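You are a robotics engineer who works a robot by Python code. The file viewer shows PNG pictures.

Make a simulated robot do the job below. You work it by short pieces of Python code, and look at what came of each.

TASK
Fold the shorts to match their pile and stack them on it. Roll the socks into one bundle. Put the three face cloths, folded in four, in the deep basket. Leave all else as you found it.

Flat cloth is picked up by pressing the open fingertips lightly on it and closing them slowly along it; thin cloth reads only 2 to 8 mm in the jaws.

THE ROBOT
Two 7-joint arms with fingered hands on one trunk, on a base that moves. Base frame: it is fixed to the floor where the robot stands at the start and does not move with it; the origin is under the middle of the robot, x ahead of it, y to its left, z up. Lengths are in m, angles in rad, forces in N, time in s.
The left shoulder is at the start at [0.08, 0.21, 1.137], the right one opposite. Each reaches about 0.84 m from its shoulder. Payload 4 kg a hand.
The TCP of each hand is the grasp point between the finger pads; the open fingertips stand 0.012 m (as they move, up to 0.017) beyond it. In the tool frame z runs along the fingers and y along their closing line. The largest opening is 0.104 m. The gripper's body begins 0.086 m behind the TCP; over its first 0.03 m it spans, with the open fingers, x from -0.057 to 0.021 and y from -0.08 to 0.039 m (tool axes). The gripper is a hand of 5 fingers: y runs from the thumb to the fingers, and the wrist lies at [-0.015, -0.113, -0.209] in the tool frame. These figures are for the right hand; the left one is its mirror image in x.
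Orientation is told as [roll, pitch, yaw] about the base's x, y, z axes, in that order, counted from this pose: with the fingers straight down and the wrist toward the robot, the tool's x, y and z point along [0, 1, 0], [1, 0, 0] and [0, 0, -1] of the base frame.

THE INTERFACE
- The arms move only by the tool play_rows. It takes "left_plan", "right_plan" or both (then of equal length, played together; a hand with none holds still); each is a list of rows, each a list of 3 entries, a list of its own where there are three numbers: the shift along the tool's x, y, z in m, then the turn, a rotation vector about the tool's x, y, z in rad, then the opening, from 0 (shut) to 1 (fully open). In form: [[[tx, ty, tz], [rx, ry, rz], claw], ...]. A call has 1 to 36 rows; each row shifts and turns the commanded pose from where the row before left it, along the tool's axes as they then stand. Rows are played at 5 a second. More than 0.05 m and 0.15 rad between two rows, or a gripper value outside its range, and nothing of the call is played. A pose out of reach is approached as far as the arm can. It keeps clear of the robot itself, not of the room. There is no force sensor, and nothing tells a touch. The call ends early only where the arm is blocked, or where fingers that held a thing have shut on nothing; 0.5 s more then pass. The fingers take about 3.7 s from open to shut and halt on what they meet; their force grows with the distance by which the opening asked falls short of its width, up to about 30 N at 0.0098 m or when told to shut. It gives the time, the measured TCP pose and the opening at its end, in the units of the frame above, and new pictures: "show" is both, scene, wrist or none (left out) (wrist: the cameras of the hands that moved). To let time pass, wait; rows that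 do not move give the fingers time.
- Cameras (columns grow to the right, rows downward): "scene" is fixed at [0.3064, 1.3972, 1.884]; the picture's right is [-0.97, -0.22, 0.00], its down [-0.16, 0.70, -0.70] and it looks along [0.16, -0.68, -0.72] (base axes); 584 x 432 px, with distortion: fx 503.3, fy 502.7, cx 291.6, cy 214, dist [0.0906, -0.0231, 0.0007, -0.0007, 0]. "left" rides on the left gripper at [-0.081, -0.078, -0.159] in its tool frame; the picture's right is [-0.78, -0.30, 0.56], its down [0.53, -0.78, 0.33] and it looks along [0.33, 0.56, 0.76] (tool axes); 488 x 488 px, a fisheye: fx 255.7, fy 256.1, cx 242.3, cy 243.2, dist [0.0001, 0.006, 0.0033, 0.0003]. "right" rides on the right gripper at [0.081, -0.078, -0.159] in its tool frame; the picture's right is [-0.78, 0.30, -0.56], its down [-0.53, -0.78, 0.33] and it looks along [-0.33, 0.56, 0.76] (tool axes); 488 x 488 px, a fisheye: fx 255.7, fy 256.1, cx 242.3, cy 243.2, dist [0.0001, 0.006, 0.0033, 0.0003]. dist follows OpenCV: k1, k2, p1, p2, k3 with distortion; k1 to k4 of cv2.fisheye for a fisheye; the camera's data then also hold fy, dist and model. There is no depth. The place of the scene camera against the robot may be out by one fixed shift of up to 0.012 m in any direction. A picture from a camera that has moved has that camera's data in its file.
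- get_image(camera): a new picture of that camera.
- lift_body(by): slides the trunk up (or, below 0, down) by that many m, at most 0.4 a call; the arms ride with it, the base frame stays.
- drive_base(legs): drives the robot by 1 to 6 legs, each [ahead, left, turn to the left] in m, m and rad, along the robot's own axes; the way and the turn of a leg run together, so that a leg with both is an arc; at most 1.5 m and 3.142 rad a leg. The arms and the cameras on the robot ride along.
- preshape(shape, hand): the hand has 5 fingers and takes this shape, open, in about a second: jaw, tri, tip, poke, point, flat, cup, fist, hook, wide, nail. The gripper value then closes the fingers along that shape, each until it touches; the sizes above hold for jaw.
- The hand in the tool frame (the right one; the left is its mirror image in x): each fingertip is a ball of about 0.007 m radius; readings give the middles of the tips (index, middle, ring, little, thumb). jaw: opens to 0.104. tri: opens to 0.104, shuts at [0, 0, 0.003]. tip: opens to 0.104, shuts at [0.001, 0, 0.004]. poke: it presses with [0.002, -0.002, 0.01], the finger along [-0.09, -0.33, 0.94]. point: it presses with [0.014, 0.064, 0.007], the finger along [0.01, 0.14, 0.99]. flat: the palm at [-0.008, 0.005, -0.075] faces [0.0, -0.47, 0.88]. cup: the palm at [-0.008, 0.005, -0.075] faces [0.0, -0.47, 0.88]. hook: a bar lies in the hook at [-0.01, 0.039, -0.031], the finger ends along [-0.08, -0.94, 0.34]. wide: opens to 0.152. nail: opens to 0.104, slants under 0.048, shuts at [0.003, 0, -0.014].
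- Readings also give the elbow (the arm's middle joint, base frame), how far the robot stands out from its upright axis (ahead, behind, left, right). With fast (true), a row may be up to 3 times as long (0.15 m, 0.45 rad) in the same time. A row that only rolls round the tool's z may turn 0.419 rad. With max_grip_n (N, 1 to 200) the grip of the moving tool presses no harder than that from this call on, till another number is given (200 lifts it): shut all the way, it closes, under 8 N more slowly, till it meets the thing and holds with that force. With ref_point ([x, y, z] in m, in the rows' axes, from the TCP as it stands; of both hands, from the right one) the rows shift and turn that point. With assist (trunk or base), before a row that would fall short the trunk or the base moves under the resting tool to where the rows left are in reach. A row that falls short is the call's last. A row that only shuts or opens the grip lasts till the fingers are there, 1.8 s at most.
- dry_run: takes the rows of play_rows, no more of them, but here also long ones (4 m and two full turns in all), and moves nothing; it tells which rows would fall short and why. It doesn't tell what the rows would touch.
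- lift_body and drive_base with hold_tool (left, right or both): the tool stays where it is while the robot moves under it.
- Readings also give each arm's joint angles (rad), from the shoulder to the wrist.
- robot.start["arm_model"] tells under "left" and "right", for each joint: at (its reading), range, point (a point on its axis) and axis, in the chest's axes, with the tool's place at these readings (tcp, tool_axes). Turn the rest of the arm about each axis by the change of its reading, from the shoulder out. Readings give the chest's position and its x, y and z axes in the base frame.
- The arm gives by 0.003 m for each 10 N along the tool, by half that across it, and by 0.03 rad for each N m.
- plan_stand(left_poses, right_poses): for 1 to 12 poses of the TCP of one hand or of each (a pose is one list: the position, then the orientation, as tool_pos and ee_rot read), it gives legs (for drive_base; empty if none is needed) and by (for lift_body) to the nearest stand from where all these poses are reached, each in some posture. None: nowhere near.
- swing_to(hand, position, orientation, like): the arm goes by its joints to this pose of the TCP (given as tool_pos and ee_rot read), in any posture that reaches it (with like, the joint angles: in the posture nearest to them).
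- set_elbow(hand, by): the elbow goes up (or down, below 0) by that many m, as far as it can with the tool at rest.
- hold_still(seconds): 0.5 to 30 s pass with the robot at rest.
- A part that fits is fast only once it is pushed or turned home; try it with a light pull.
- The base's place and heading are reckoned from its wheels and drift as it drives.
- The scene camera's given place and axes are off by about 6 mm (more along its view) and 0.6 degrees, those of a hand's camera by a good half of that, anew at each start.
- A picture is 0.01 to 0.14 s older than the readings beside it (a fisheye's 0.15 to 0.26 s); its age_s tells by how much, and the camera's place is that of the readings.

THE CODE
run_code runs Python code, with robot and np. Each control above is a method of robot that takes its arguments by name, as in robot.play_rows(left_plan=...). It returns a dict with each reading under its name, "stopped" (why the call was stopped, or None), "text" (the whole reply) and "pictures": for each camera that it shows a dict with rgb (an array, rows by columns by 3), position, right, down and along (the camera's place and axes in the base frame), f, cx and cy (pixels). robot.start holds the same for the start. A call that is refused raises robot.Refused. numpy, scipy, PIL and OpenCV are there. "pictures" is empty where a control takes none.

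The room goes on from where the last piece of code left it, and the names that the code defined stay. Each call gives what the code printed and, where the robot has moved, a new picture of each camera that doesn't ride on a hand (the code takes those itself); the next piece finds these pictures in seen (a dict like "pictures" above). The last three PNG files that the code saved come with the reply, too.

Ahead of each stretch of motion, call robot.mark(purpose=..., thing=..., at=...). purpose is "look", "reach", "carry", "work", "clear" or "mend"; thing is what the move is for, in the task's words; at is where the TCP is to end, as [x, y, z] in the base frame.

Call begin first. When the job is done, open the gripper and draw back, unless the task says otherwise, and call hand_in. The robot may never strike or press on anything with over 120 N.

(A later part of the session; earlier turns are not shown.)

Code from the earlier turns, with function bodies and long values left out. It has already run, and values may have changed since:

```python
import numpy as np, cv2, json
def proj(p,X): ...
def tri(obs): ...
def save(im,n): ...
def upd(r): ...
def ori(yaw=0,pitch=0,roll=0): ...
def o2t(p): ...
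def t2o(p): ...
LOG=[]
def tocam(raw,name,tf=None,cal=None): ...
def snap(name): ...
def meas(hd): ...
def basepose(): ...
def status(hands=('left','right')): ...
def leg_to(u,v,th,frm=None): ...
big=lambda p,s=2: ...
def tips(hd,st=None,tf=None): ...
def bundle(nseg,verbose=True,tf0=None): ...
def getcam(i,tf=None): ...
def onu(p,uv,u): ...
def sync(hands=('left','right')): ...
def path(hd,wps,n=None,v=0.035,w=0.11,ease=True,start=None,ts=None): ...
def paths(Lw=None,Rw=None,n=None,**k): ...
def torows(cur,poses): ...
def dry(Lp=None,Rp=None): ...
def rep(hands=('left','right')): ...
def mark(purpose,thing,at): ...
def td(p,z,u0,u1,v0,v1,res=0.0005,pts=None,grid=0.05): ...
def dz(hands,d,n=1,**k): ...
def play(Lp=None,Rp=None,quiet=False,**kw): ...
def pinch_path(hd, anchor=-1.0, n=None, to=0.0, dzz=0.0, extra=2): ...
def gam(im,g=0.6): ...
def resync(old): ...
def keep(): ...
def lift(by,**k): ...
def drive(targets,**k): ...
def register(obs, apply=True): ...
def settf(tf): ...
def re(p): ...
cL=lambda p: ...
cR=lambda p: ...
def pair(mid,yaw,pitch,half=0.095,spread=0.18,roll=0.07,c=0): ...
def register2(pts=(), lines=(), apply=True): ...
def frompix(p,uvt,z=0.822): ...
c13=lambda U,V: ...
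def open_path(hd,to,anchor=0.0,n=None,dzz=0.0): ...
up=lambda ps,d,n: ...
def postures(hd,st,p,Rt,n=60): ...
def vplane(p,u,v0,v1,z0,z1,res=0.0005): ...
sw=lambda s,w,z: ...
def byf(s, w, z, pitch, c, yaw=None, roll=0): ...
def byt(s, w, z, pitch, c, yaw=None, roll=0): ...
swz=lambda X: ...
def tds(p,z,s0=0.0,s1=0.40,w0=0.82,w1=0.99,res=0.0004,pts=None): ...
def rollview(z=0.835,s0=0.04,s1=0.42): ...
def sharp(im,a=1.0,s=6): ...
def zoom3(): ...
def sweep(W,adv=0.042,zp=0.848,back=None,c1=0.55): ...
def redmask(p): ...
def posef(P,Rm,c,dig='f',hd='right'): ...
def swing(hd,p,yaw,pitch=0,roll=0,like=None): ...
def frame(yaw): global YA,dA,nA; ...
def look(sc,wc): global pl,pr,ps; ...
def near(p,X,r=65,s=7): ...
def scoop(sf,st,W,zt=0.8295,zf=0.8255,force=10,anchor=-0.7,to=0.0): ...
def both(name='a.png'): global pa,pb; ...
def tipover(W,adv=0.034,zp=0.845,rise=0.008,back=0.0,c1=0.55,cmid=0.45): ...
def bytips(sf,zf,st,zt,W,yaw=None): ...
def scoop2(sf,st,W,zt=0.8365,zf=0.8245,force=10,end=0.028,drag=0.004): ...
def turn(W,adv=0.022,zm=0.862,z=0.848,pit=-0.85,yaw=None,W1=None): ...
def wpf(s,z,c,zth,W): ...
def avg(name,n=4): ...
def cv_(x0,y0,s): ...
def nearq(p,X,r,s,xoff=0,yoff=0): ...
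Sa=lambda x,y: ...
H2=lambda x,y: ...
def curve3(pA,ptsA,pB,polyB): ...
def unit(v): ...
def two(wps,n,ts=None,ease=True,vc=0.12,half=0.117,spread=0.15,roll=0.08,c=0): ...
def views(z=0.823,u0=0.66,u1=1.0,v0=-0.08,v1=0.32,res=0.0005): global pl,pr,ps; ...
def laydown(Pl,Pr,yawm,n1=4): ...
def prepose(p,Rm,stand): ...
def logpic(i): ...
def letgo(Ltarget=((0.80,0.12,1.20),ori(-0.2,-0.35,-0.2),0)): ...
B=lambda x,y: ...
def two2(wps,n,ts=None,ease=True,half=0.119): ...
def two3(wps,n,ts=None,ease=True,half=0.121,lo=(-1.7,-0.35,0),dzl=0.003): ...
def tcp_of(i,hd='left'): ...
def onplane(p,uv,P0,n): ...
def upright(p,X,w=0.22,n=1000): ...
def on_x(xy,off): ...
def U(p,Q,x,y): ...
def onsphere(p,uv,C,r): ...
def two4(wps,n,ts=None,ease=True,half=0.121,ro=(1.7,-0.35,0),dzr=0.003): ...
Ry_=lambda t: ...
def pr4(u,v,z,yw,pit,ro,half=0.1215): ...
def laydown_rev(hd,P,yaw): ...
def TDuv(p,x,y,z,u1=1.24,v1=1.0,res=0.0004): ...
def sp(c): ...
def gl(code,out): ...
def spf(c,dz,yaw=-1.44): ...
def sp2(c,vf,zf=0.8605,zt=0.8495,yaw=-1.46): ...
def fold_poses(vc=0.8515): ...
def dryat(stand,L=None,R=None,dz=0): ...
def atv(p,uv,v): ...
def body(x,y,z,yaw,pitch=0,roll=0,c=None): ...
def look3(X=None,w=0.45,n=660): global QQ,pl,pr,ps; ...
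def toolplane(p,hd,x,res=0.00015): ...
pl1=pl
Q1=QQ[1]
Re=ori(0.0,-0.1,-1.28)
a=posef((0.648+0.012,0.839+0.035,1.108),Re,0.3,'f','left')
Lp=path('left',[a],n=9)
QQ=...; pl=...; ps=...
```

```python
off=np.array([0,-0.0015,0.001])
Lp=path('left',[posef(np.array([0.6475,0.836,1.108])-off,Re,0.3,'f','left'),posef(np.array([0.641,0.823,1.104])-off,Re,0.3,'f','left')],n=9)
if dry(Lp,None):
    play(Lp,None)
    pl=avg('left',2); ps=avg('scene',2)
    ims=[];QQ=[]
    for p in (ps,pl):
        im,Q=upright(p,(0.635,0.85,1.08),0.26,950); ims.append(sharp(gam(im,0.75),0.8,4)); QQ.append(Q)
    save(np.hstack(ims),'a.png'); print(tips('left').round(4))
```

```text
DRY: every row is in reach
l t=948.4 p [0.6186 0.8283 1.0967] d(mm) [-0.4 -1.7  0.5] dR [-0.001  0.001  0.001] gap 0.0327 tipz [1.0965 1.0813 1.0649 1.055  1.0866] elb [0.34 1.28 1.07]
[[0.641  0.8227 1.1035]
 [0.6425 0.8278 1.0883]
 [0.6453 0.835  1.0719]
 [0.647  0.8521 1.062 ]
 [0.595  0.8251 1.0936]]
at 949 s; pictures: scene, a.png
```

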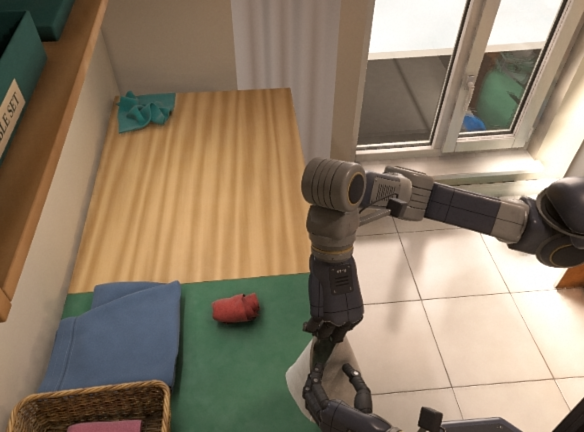

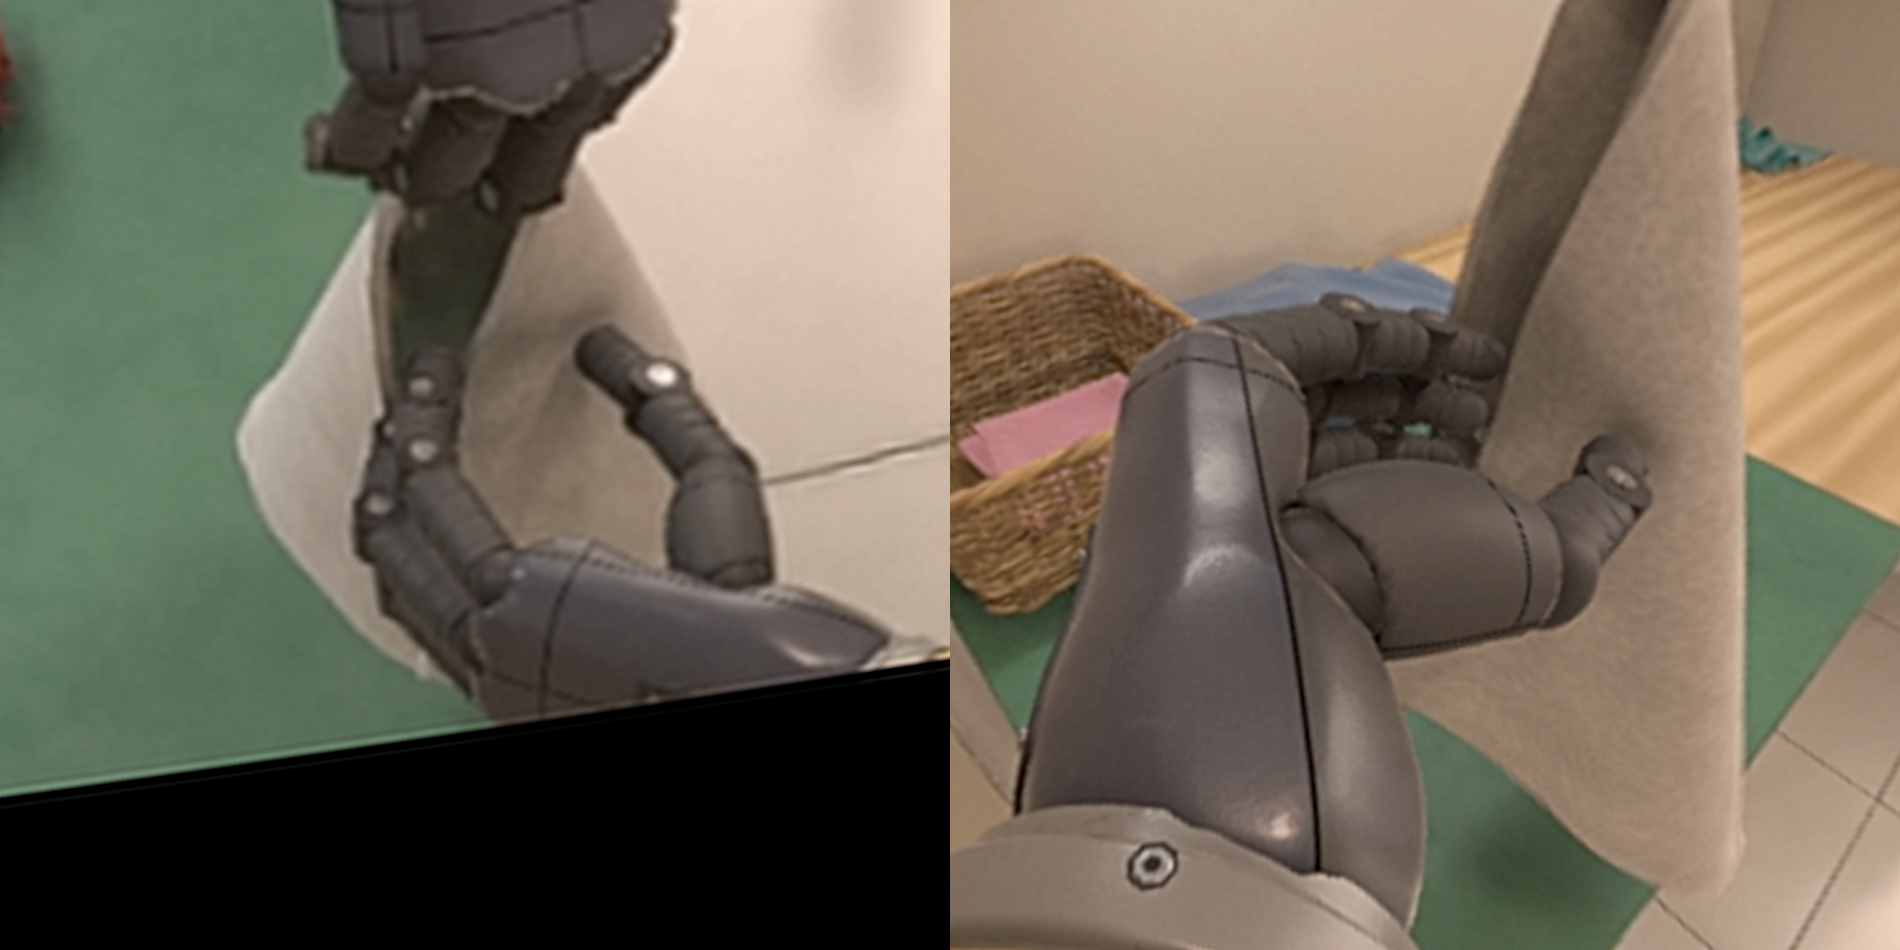

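```python
Re2=ori(-0.42,-0.1,-1.33)
Lp=path('left',[posef(np.array([0.640,0.824,1.104])-off,Re2,0.26,'f','left')],n=6)
def look2(X=(0.635,0.85,1.08),w=0.26):
    global pl,ps,QQ
    pl=avg('left',2); ps=avg('scene',2); ims=[];QQ=[]
    for p in (ps,pl):
        im,Q=upright(p,X,w,950); ims.append(sharp(gam(im,0.75),0.8,4)); QQ.append(Q)
    save(np.hstack(ims),'a.png')
if dry(Lp,None):
    play(Lp,None); upd(robot.hold_still(seconds=0.5)); look2(); print(tips('left').round(4))
```

```text
DRY: every row is in reach
l t=952.2 p [0.6235 0.8369 1.0958] d(mm) [-0.5 -1.6 -0.3] dR [ 0.003 -0.003  0.004] gap 0.0271 tipz [1.0951 1.0789 1.0632 1.0529 1.0861] elb [0.36 1.24 1.04]
[[0.6393 0.8235 1.102 ]
 [0.6431 0.8266 1.0858]
 [0.6477 0.8325 1.0701]
 [0.6566 0.8461 1.0598]
 [0.6015 0.8421 1.093 ]]
at 953 s; pictures: scene, a.png
```

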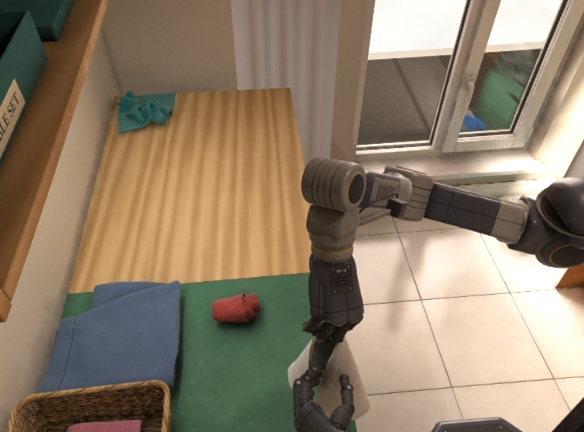

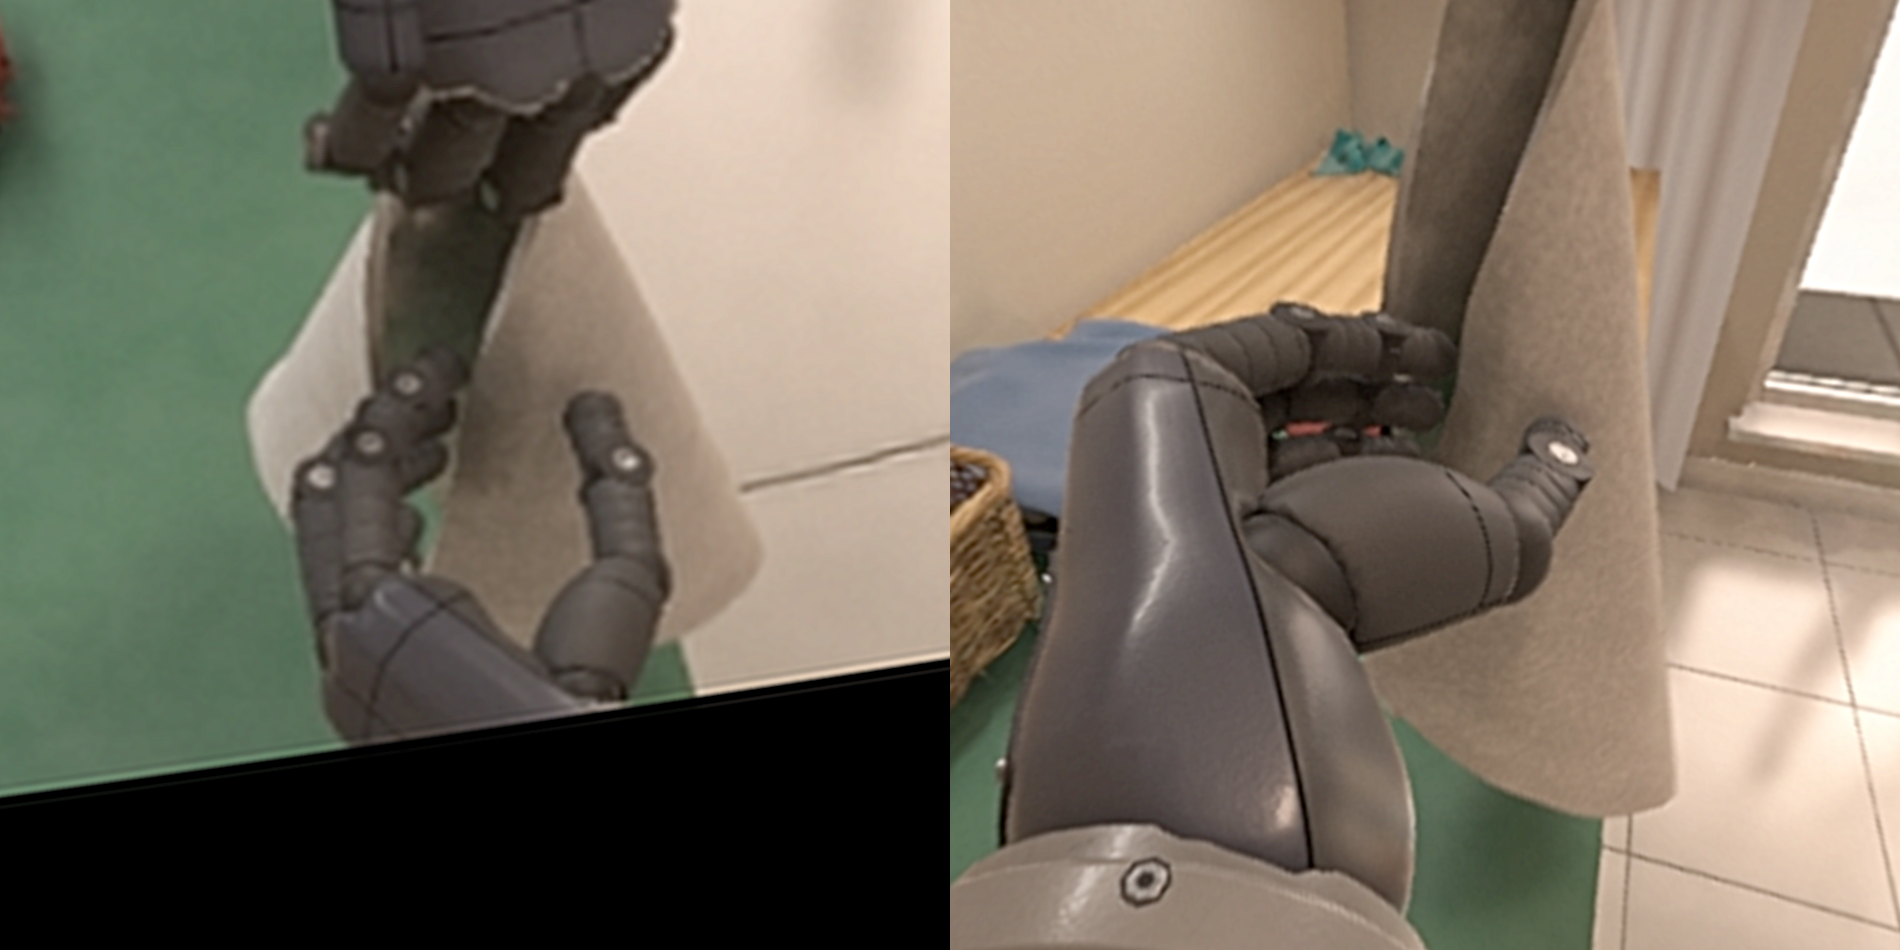

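```python
Lp=path('left',[posef(np.array([0.641,0.840,1.02])-off,ori(-0.42,-0.1,-1.36),0.26,'f','left')],n=9)
if dry(Lp,None):
    play(Lp,None); upd(robot.hold_still(seconds=0.5)); look2((0.635,0.85,1.01),0.2); print(tips('left').round(4))
    pr=avg('right',2); save(near(pr,(0.635,0.85,1.01),70,7),'c.png')
```

```text
DRY: every row is in reach
l t=956.6 p [0.625  0.8527 1.012 ] d(mm) [ 0.1 -1.7  0.1] dR [ 0.002 -0.001  0.007] gap 0.0271 tipz [1.0115 0.9952 0.9792 0.9684 1.0025] elb [0.33 1.22 0.99]
[[0.6408 0.8394 1.0185]
 [0.6444 0.8421 1.0022]
 [0.6487 0.8475 0.9862]
 [0.6575 0.8608 0.9754]
 [0.6029 0.8578 1.0095]]
at 957 s; pictures: scene, a.png, c.png
```

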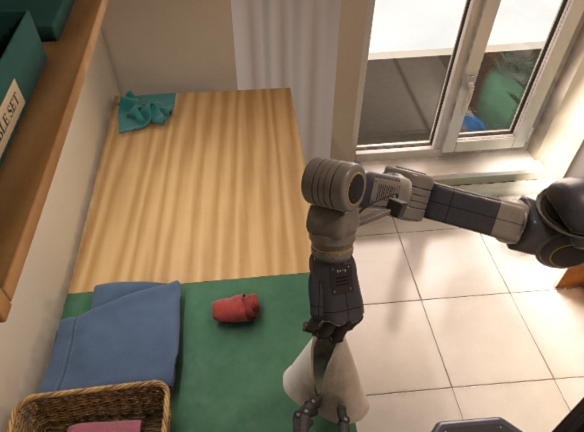

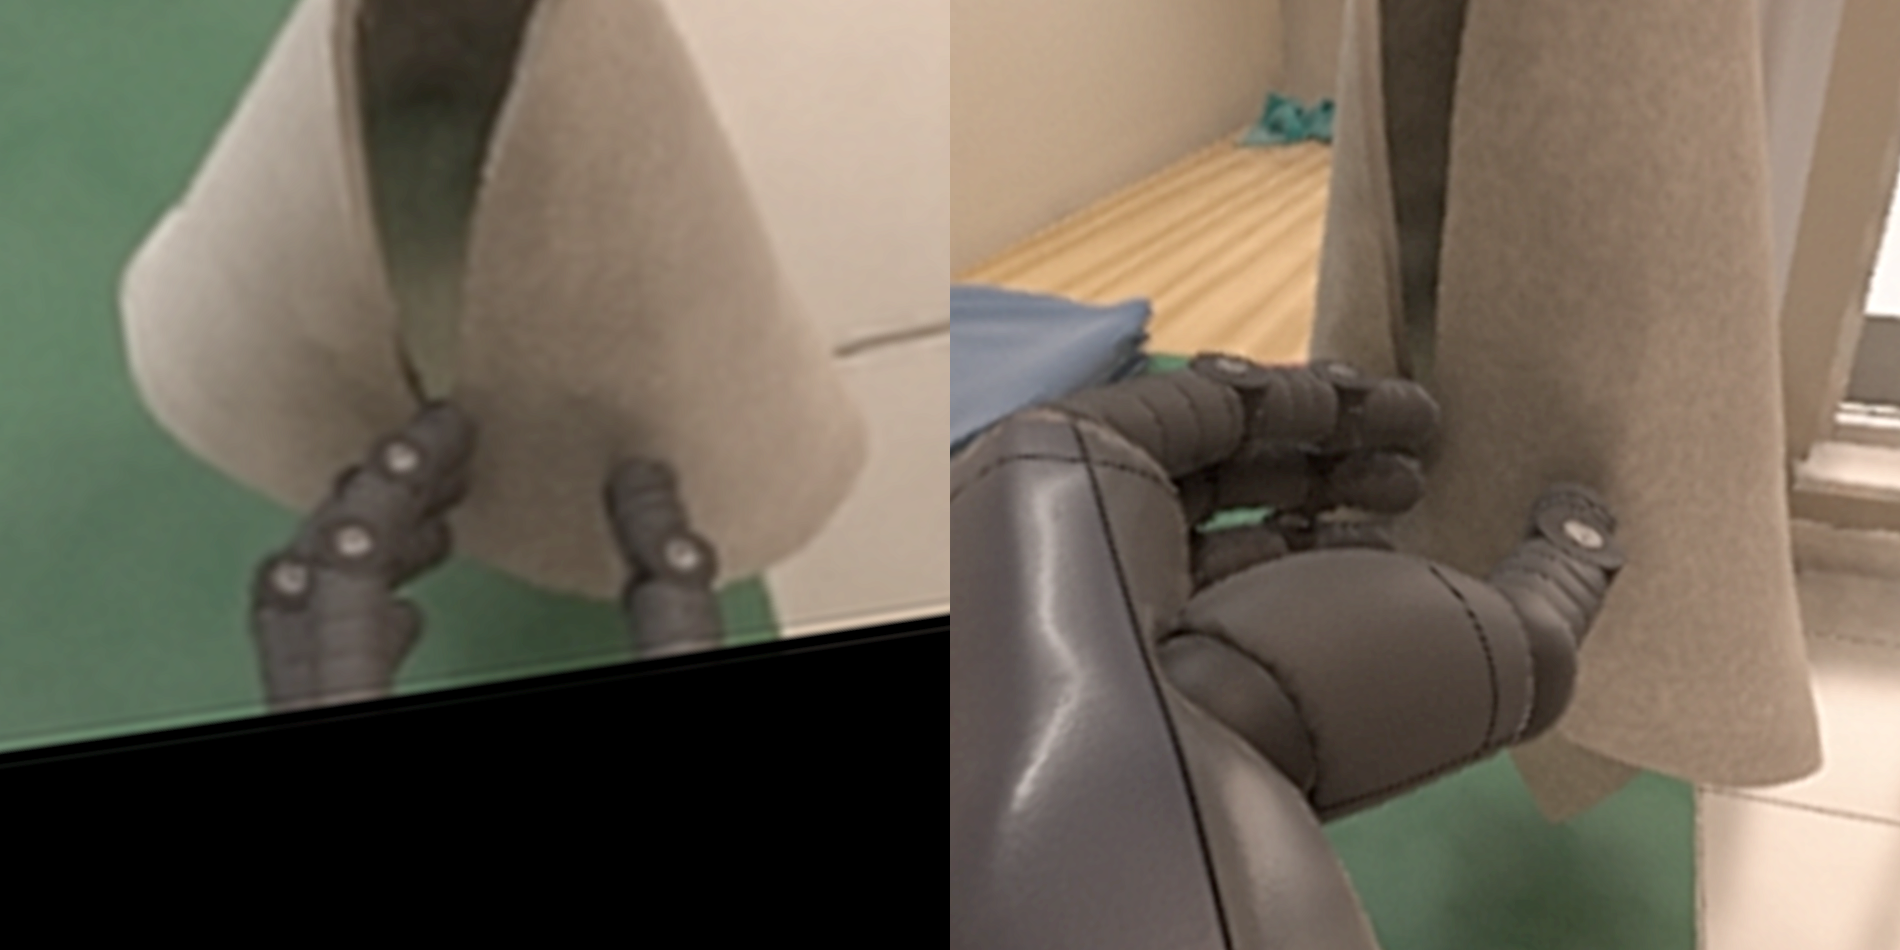

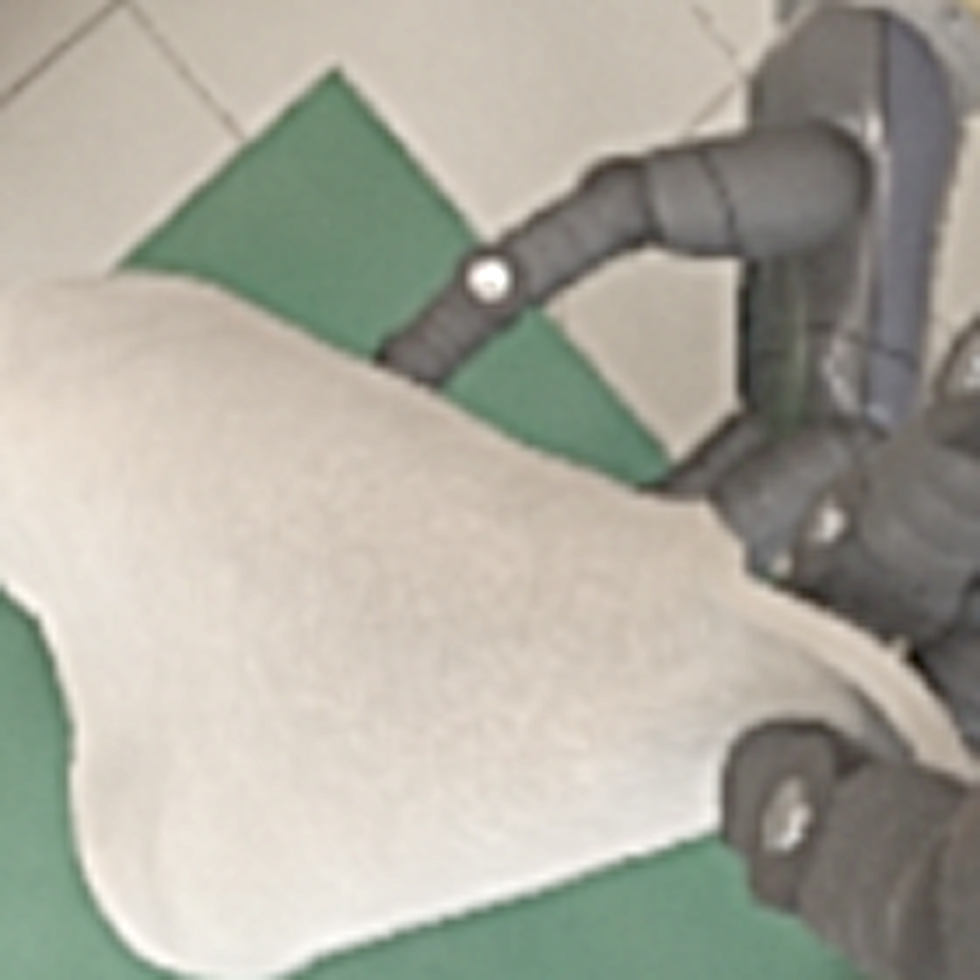

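```python
Lp=path('left',[posef(np.array([0.678,0.838,1.012])-off,ori(-0.62,-0.1,-1.4),0.42,'f','left')],n=7)
if dry(Lp,None):
    mark('mend','white face cloth',Lp[-1][0])
    play(Lp,None); upd(robot.hold_still(seconds=0.8)); look2((0.645,0.85,1.01),0.2); print(tips('left').round(4))
```

```text
DRY: every row is in reach
l t=959.0 p [0.658  0.8583 1.004 ] d(mm) [ 0.1 -1.6  1.1] dR [ 0.002  0.004 -0.002] gap 0.0426 tipz [1.005  0.9888 0.9723 0.9591 0.9941] elb [0.39 1.18 1.02]
[[0.677  0.8382 1.0118]
 [0.6811 0.839  0.9956]
 [0.6859 0.8419 0.9791]
 [0.6968 0.8534 0.9659]
 [0.6328 0.8727 1.0009]]
at 960 s; pictures: scene, a.png
```

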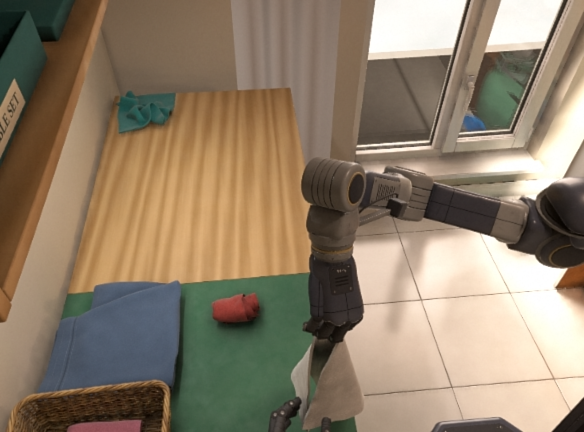

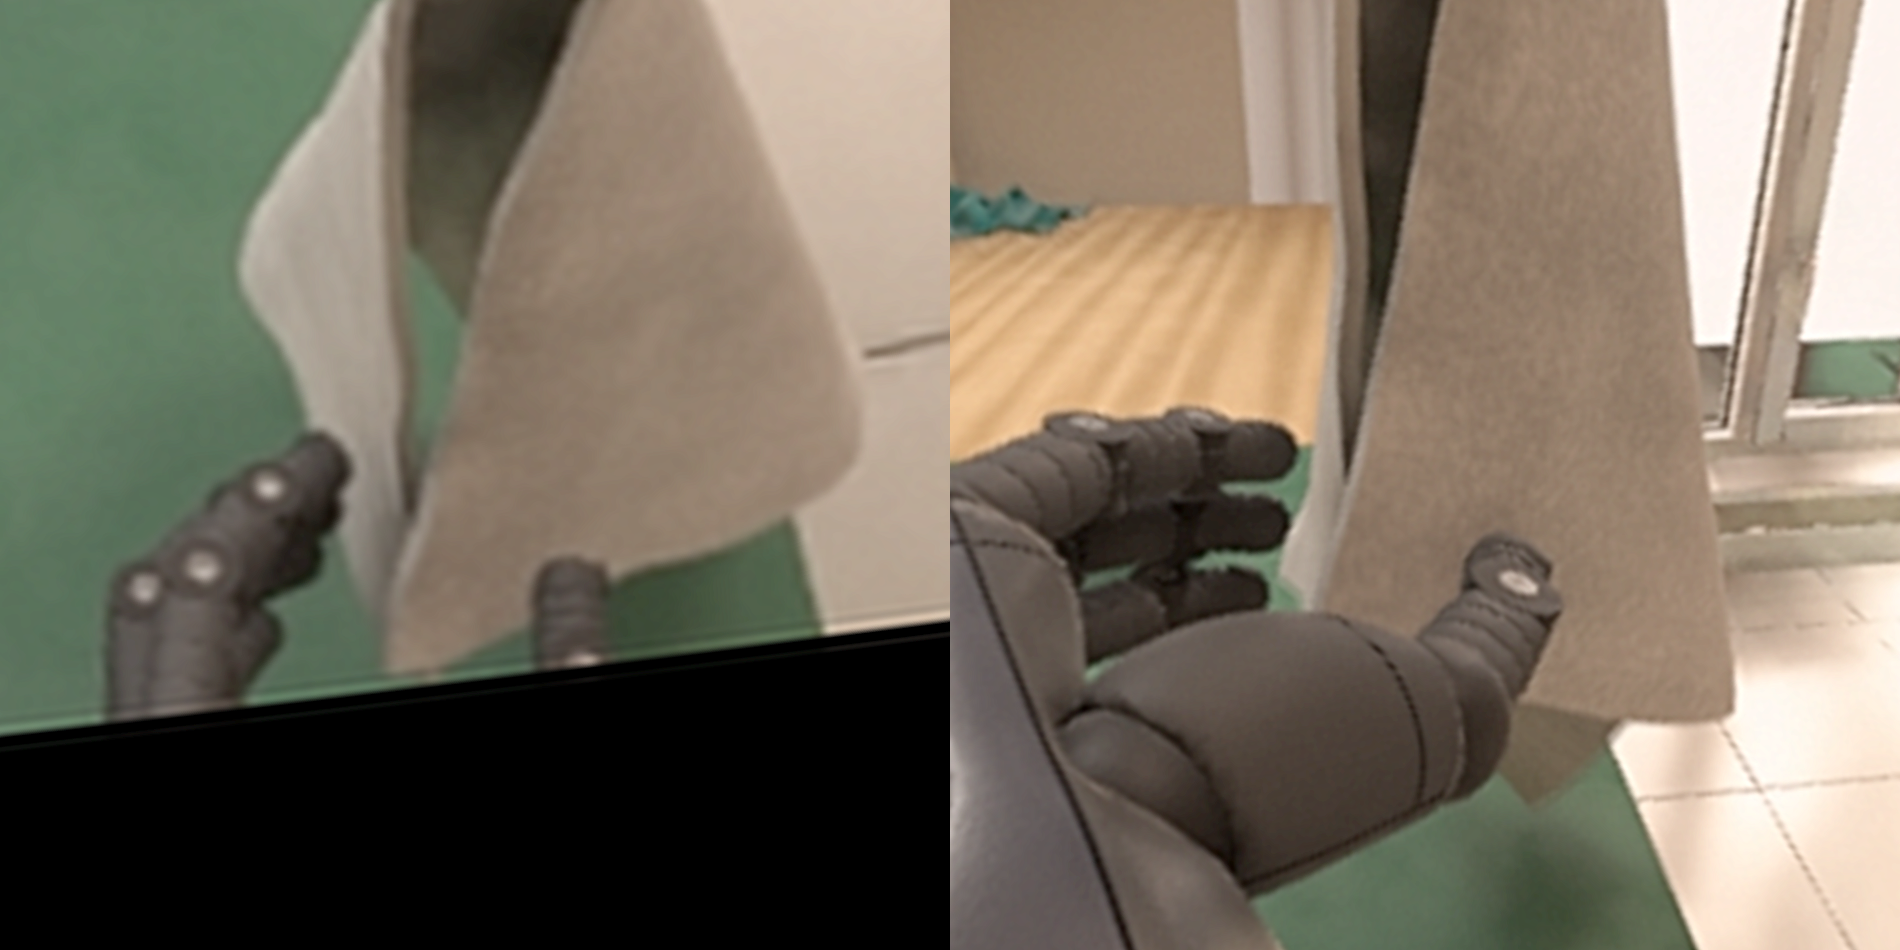

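```python
Re3=ori(-0.15,-0.17,-1.2); print(Re3.round(2))
w0=posef(np.array([0.69,0.885,1.03]),ori(-0.5,-0.1,-1.36),0.55,'f','left')
w1=posef(np.array([0.655,0.875,1.125]),Re3,0.8,'f','left')
w2=posef(np.array([0.6465,0.846,1.124])-off,Re3,0.8,'f','left')
Lp=path('left',[w0,w1,w2],n=14,ts=[0.25,0.75,1])
if dry(Lp,None):
    mark('reach','white face cloth',Lp[-1][0])
    play(Lp,None); upd(robot.hold_still(seconds=0.5)); look2((0.635,0.84,1.10),0.2); print(tips('left').round(4))
```

```text
[[ 0.21  0.97 -0.08]
 [ 0.33 -0.15 -0.93]
 [-0.92  0.17 -0.36]]
DRY: every row is in reach
l t=965.6 p [0.6002 0.8585 1.1119] d(mm) [-0.5 -1.9  1.2] dR [-0.002  0.004 -0.004] gap 0.0842 tipz [1.117  1.1016 1.0874 1.0793 1.0959] elb [0.32 1.31 1.09]
[[0.6452 0.8462 1.124 ]
 [0.6495 0.8517 1.1086]
 [0.6543 0.8609 1.0944]
 [0.6565 0.8784 1.0863]
 [0.5517 0.8642 1.1029]]
at 966 s; pictures: scene, a.png
```

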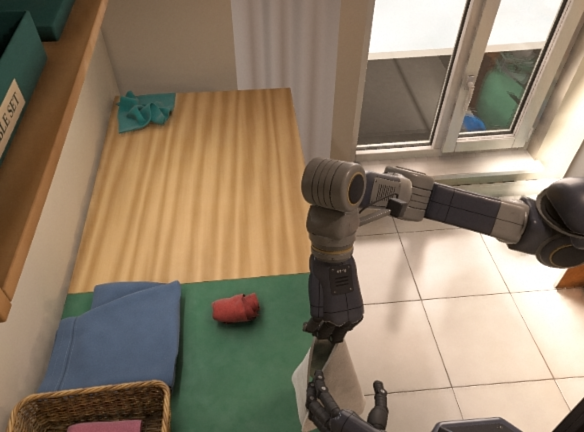

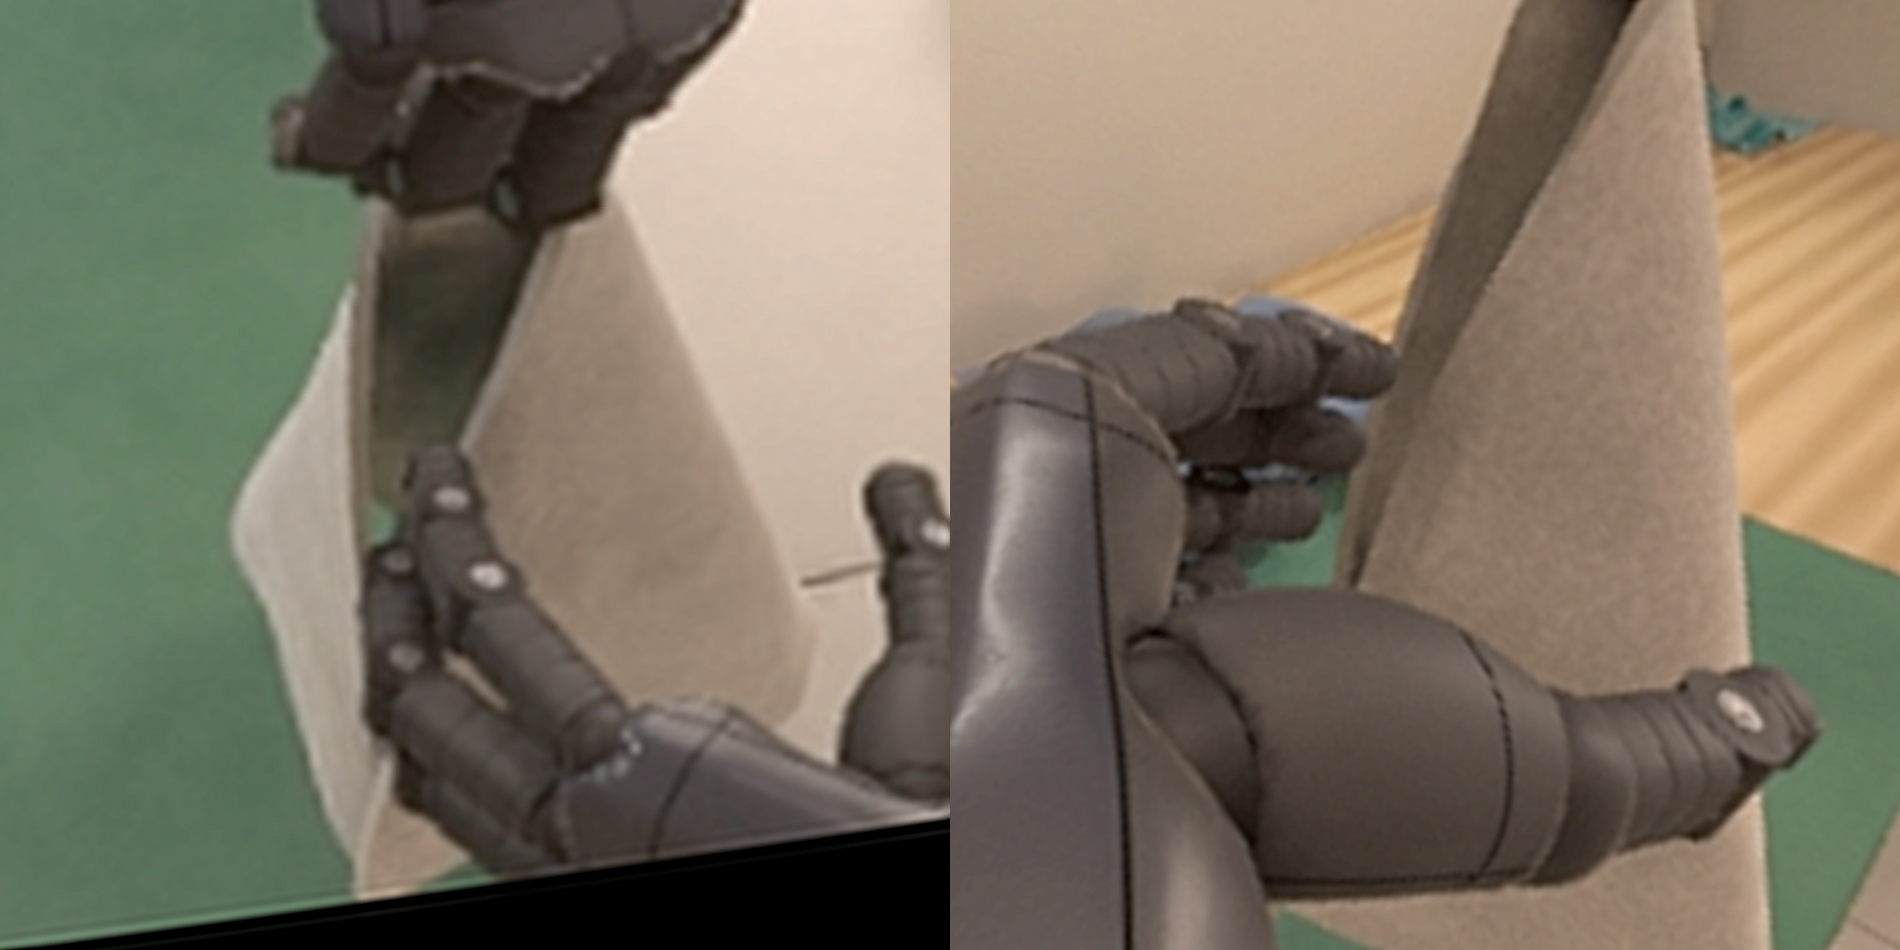

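```python
w3=posef(np.array([0.6385,0.805,1.118])-off,Re3,0.8,'f','left')
Lp=path('left',[w3],n=7)
play(Lp,None); look2((0.635,0.84,1.10),0.2); print(tips('left').round(4))
```

```text
l t=968.1 p [0.593  0.8181 1.1058] d(mm) [ 0.3 -1.3  1.1] dR [-0.002  0.004 -0.004] gap 0.0842 tipz [1.1109 1.0955 1.0813 1.0732 1.0898] elb [0.35 1.3  1.13]
[[0.6378 0.8052 1.1179]
 [0.6421 0.8107 1.1025]
 [0.6469 0.82   1.0883]
 [0.6492 0.8374 1.0802]
 [0.5443 0.8234 1.0968]]
at 969 s; pictures: scene, a.png
```

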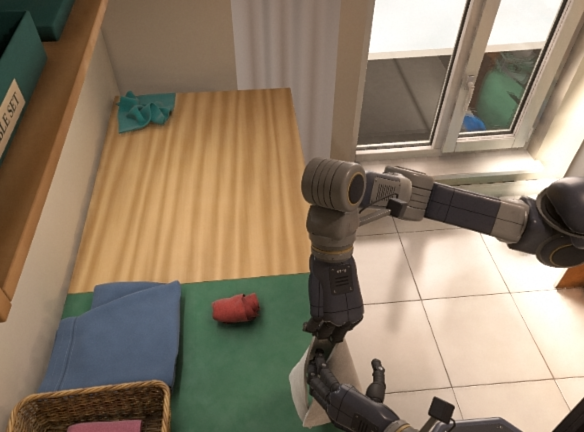

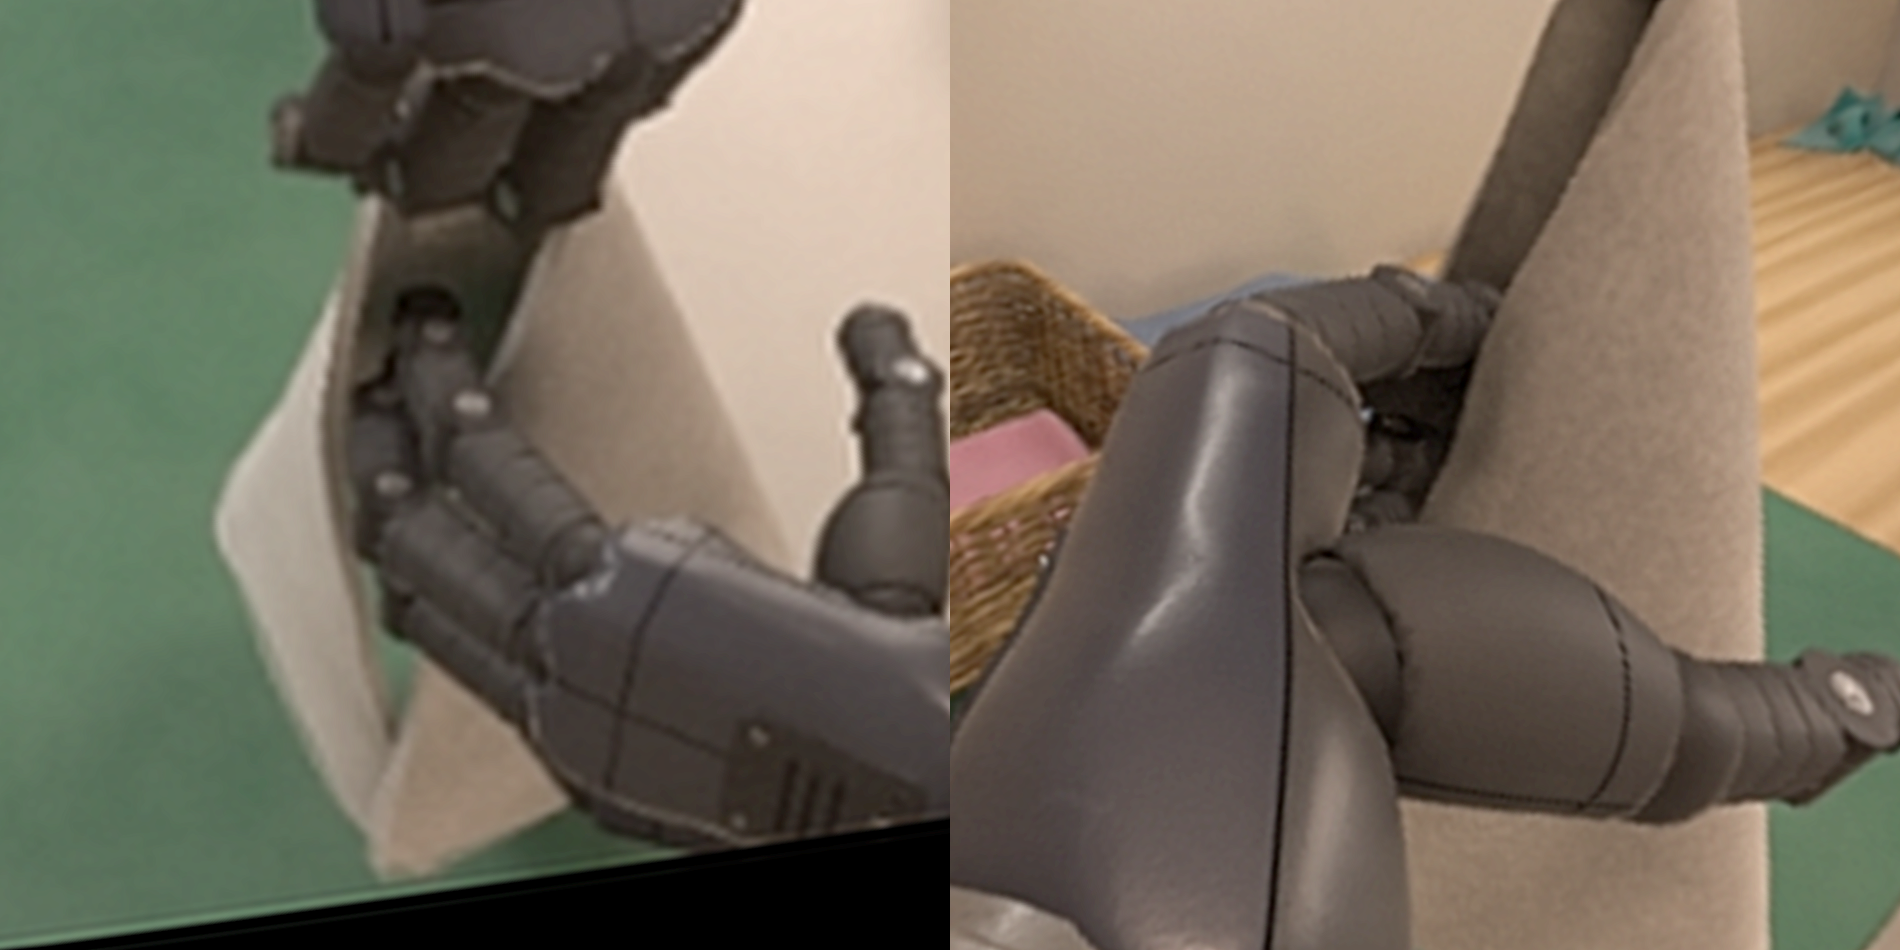

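```python
w4=posef(np.array([0.642,0.822,1.06])-off,ori(-0.2,-0.15,-1.28),0.75,'f','left')
w5=posef(np.array([0.643,0.843,1.003])-off,ori(-0.28,-0.1,-1.36),0.6,'f','left')
Lp=path('left',[w4,w5],n=14)
if dry(Lp,None):
    play(Lp,None); upd(robot.hold_still(seconds=0.5)); look2((0.635,0.86,1.0),0.18); print(tips('left').round(4))
```

```text
DRY: every row is in reach
l t=973.0 p [0.6075 0.858  0.9943] d(mm) [-0.9 -1.8  1.1] dR [-0.001  0.001 -0.001] gap 0.0627 tipz [0.9965 0.9798 0.9652 0.9524 0.9828] elb [0.29 1.24 0.97]
[[0.6414 0.8426 1.0037]
 [0.6458 0.8454 0.987 ]
 [0.6485 0.8522 0.9724]
 [0.6565 0.8657 0.9596]
 [0.5691 0.8657 0.99  ]]
at 974 s; pictures: scene, a.png
```

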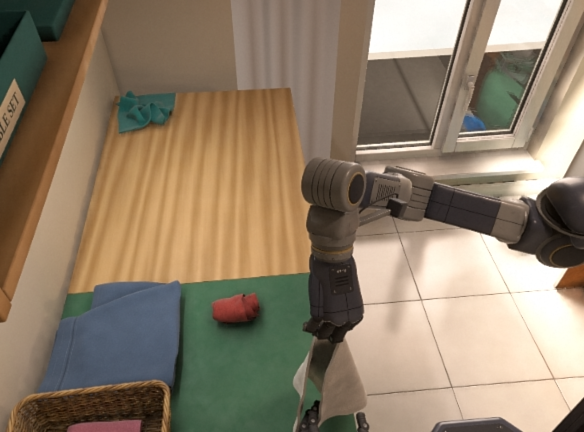

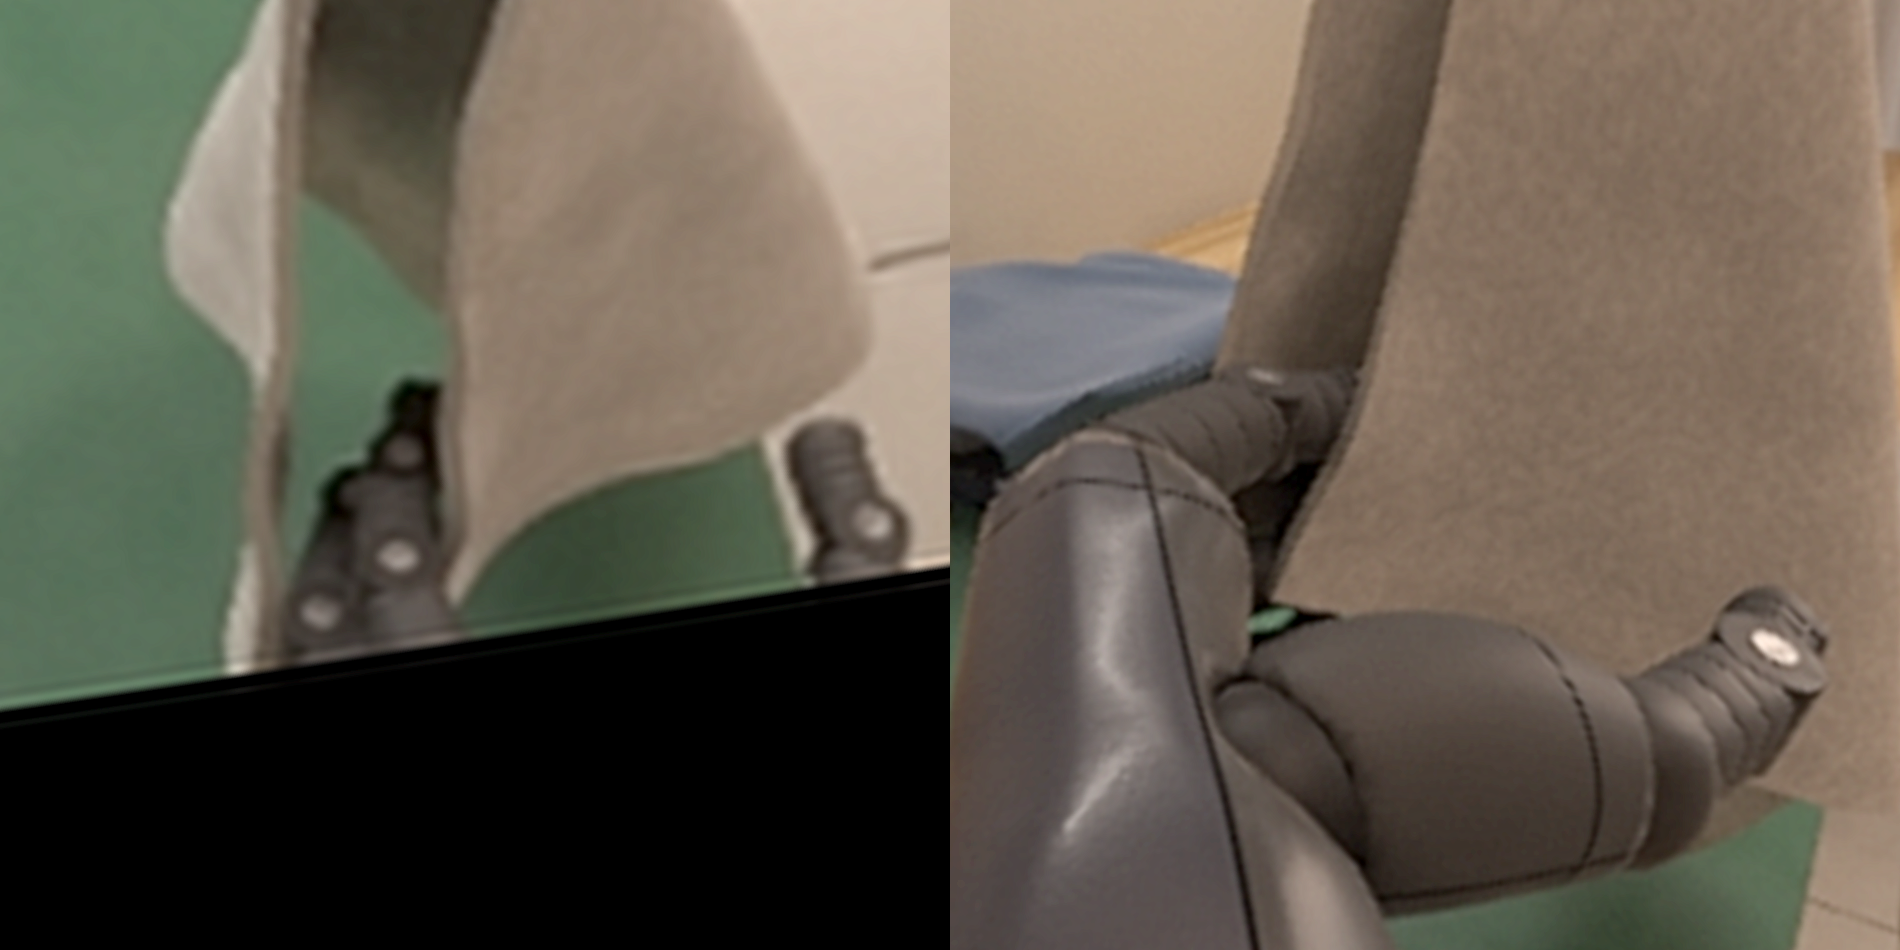

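```python
At,e=tri([(ps,U(ps,QQ[0],452,603)),(pl,U(pl,QQ[1],320,598))]); print(At,e)
E1=curve3(pl,[U(pl,QQ[1],x,y) for x,y in[(360,505),(405,400),(440,290),(465,160)]],ps,[U(ps,QQ[0],x,y) for x,y in[(452,603),(452,520),(452,400),(452,300),(456,180),(470,80)]])
E2=curve3(ps,[U(ps,QQ[0],x,y) for x,y in[(480,560),(520,520),(600,480),(700,455)]],pl,[U(pl,QQ[1],x,y) for x,y in[(320,598),(390,612),(500,640),(650,720),(810,785),(940,830)]])
```

```text
[0.6485 0.8842 0.9865] [0.0061, 0.0061]
[0.6458 0.8832 1.0027] 0.0001 4
[0.6427 0.8719 1.0189] 0.0001 40
[0.6402 0.8629 1.0365] 0.0002 73
[0.6384 0.857  1.0575] 0.0001 103
[0.6348 0.8633 0.9653] 0.0002 49
[0.624  0.8533 0.9553] 0.0002 72
[0.604  0.8428 0.9398] 0.0002 108
[0.5826 0.8415 0.9363] 0.0002 139
at 974 s; pictures: none, as the robot has not moved
```

```python
w6=posef(np.array([0.643,0.859,0.996])-off,ori(-0.42,0.05,-1.08),0.14,'f','left')
Lp=path('left',[w6],n=12,ease=False)
if dry(Lp,None):
    play(Lp,None); upd(robot.hold_still(seconds=0.5)); look2((0.635,0.86,1.0),0.14); print(tips('left').round(4))
```

```text
DRY: every row is in reach
l t=976.5 p [0.6317 0.8706 0.9933] d(mm) [-0.8 -1.6  1. ] dR [-0.002 -0.    -0.001] gap 0.0191 tipz [0.9895 0.9743 0.9613 0.9527 0.9853] elb [0.36 1.26 1.05]
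[[0.6418 0.8597 0.9956]
 [0.6445 0.8662 0.9805]
 [0.6486 0.8765 0.9692]
 [0.6572 0.8919 0.9613]
 [0.6191 0.8736 0.9923]]
at 978 s; pictures: scene, a.png
```

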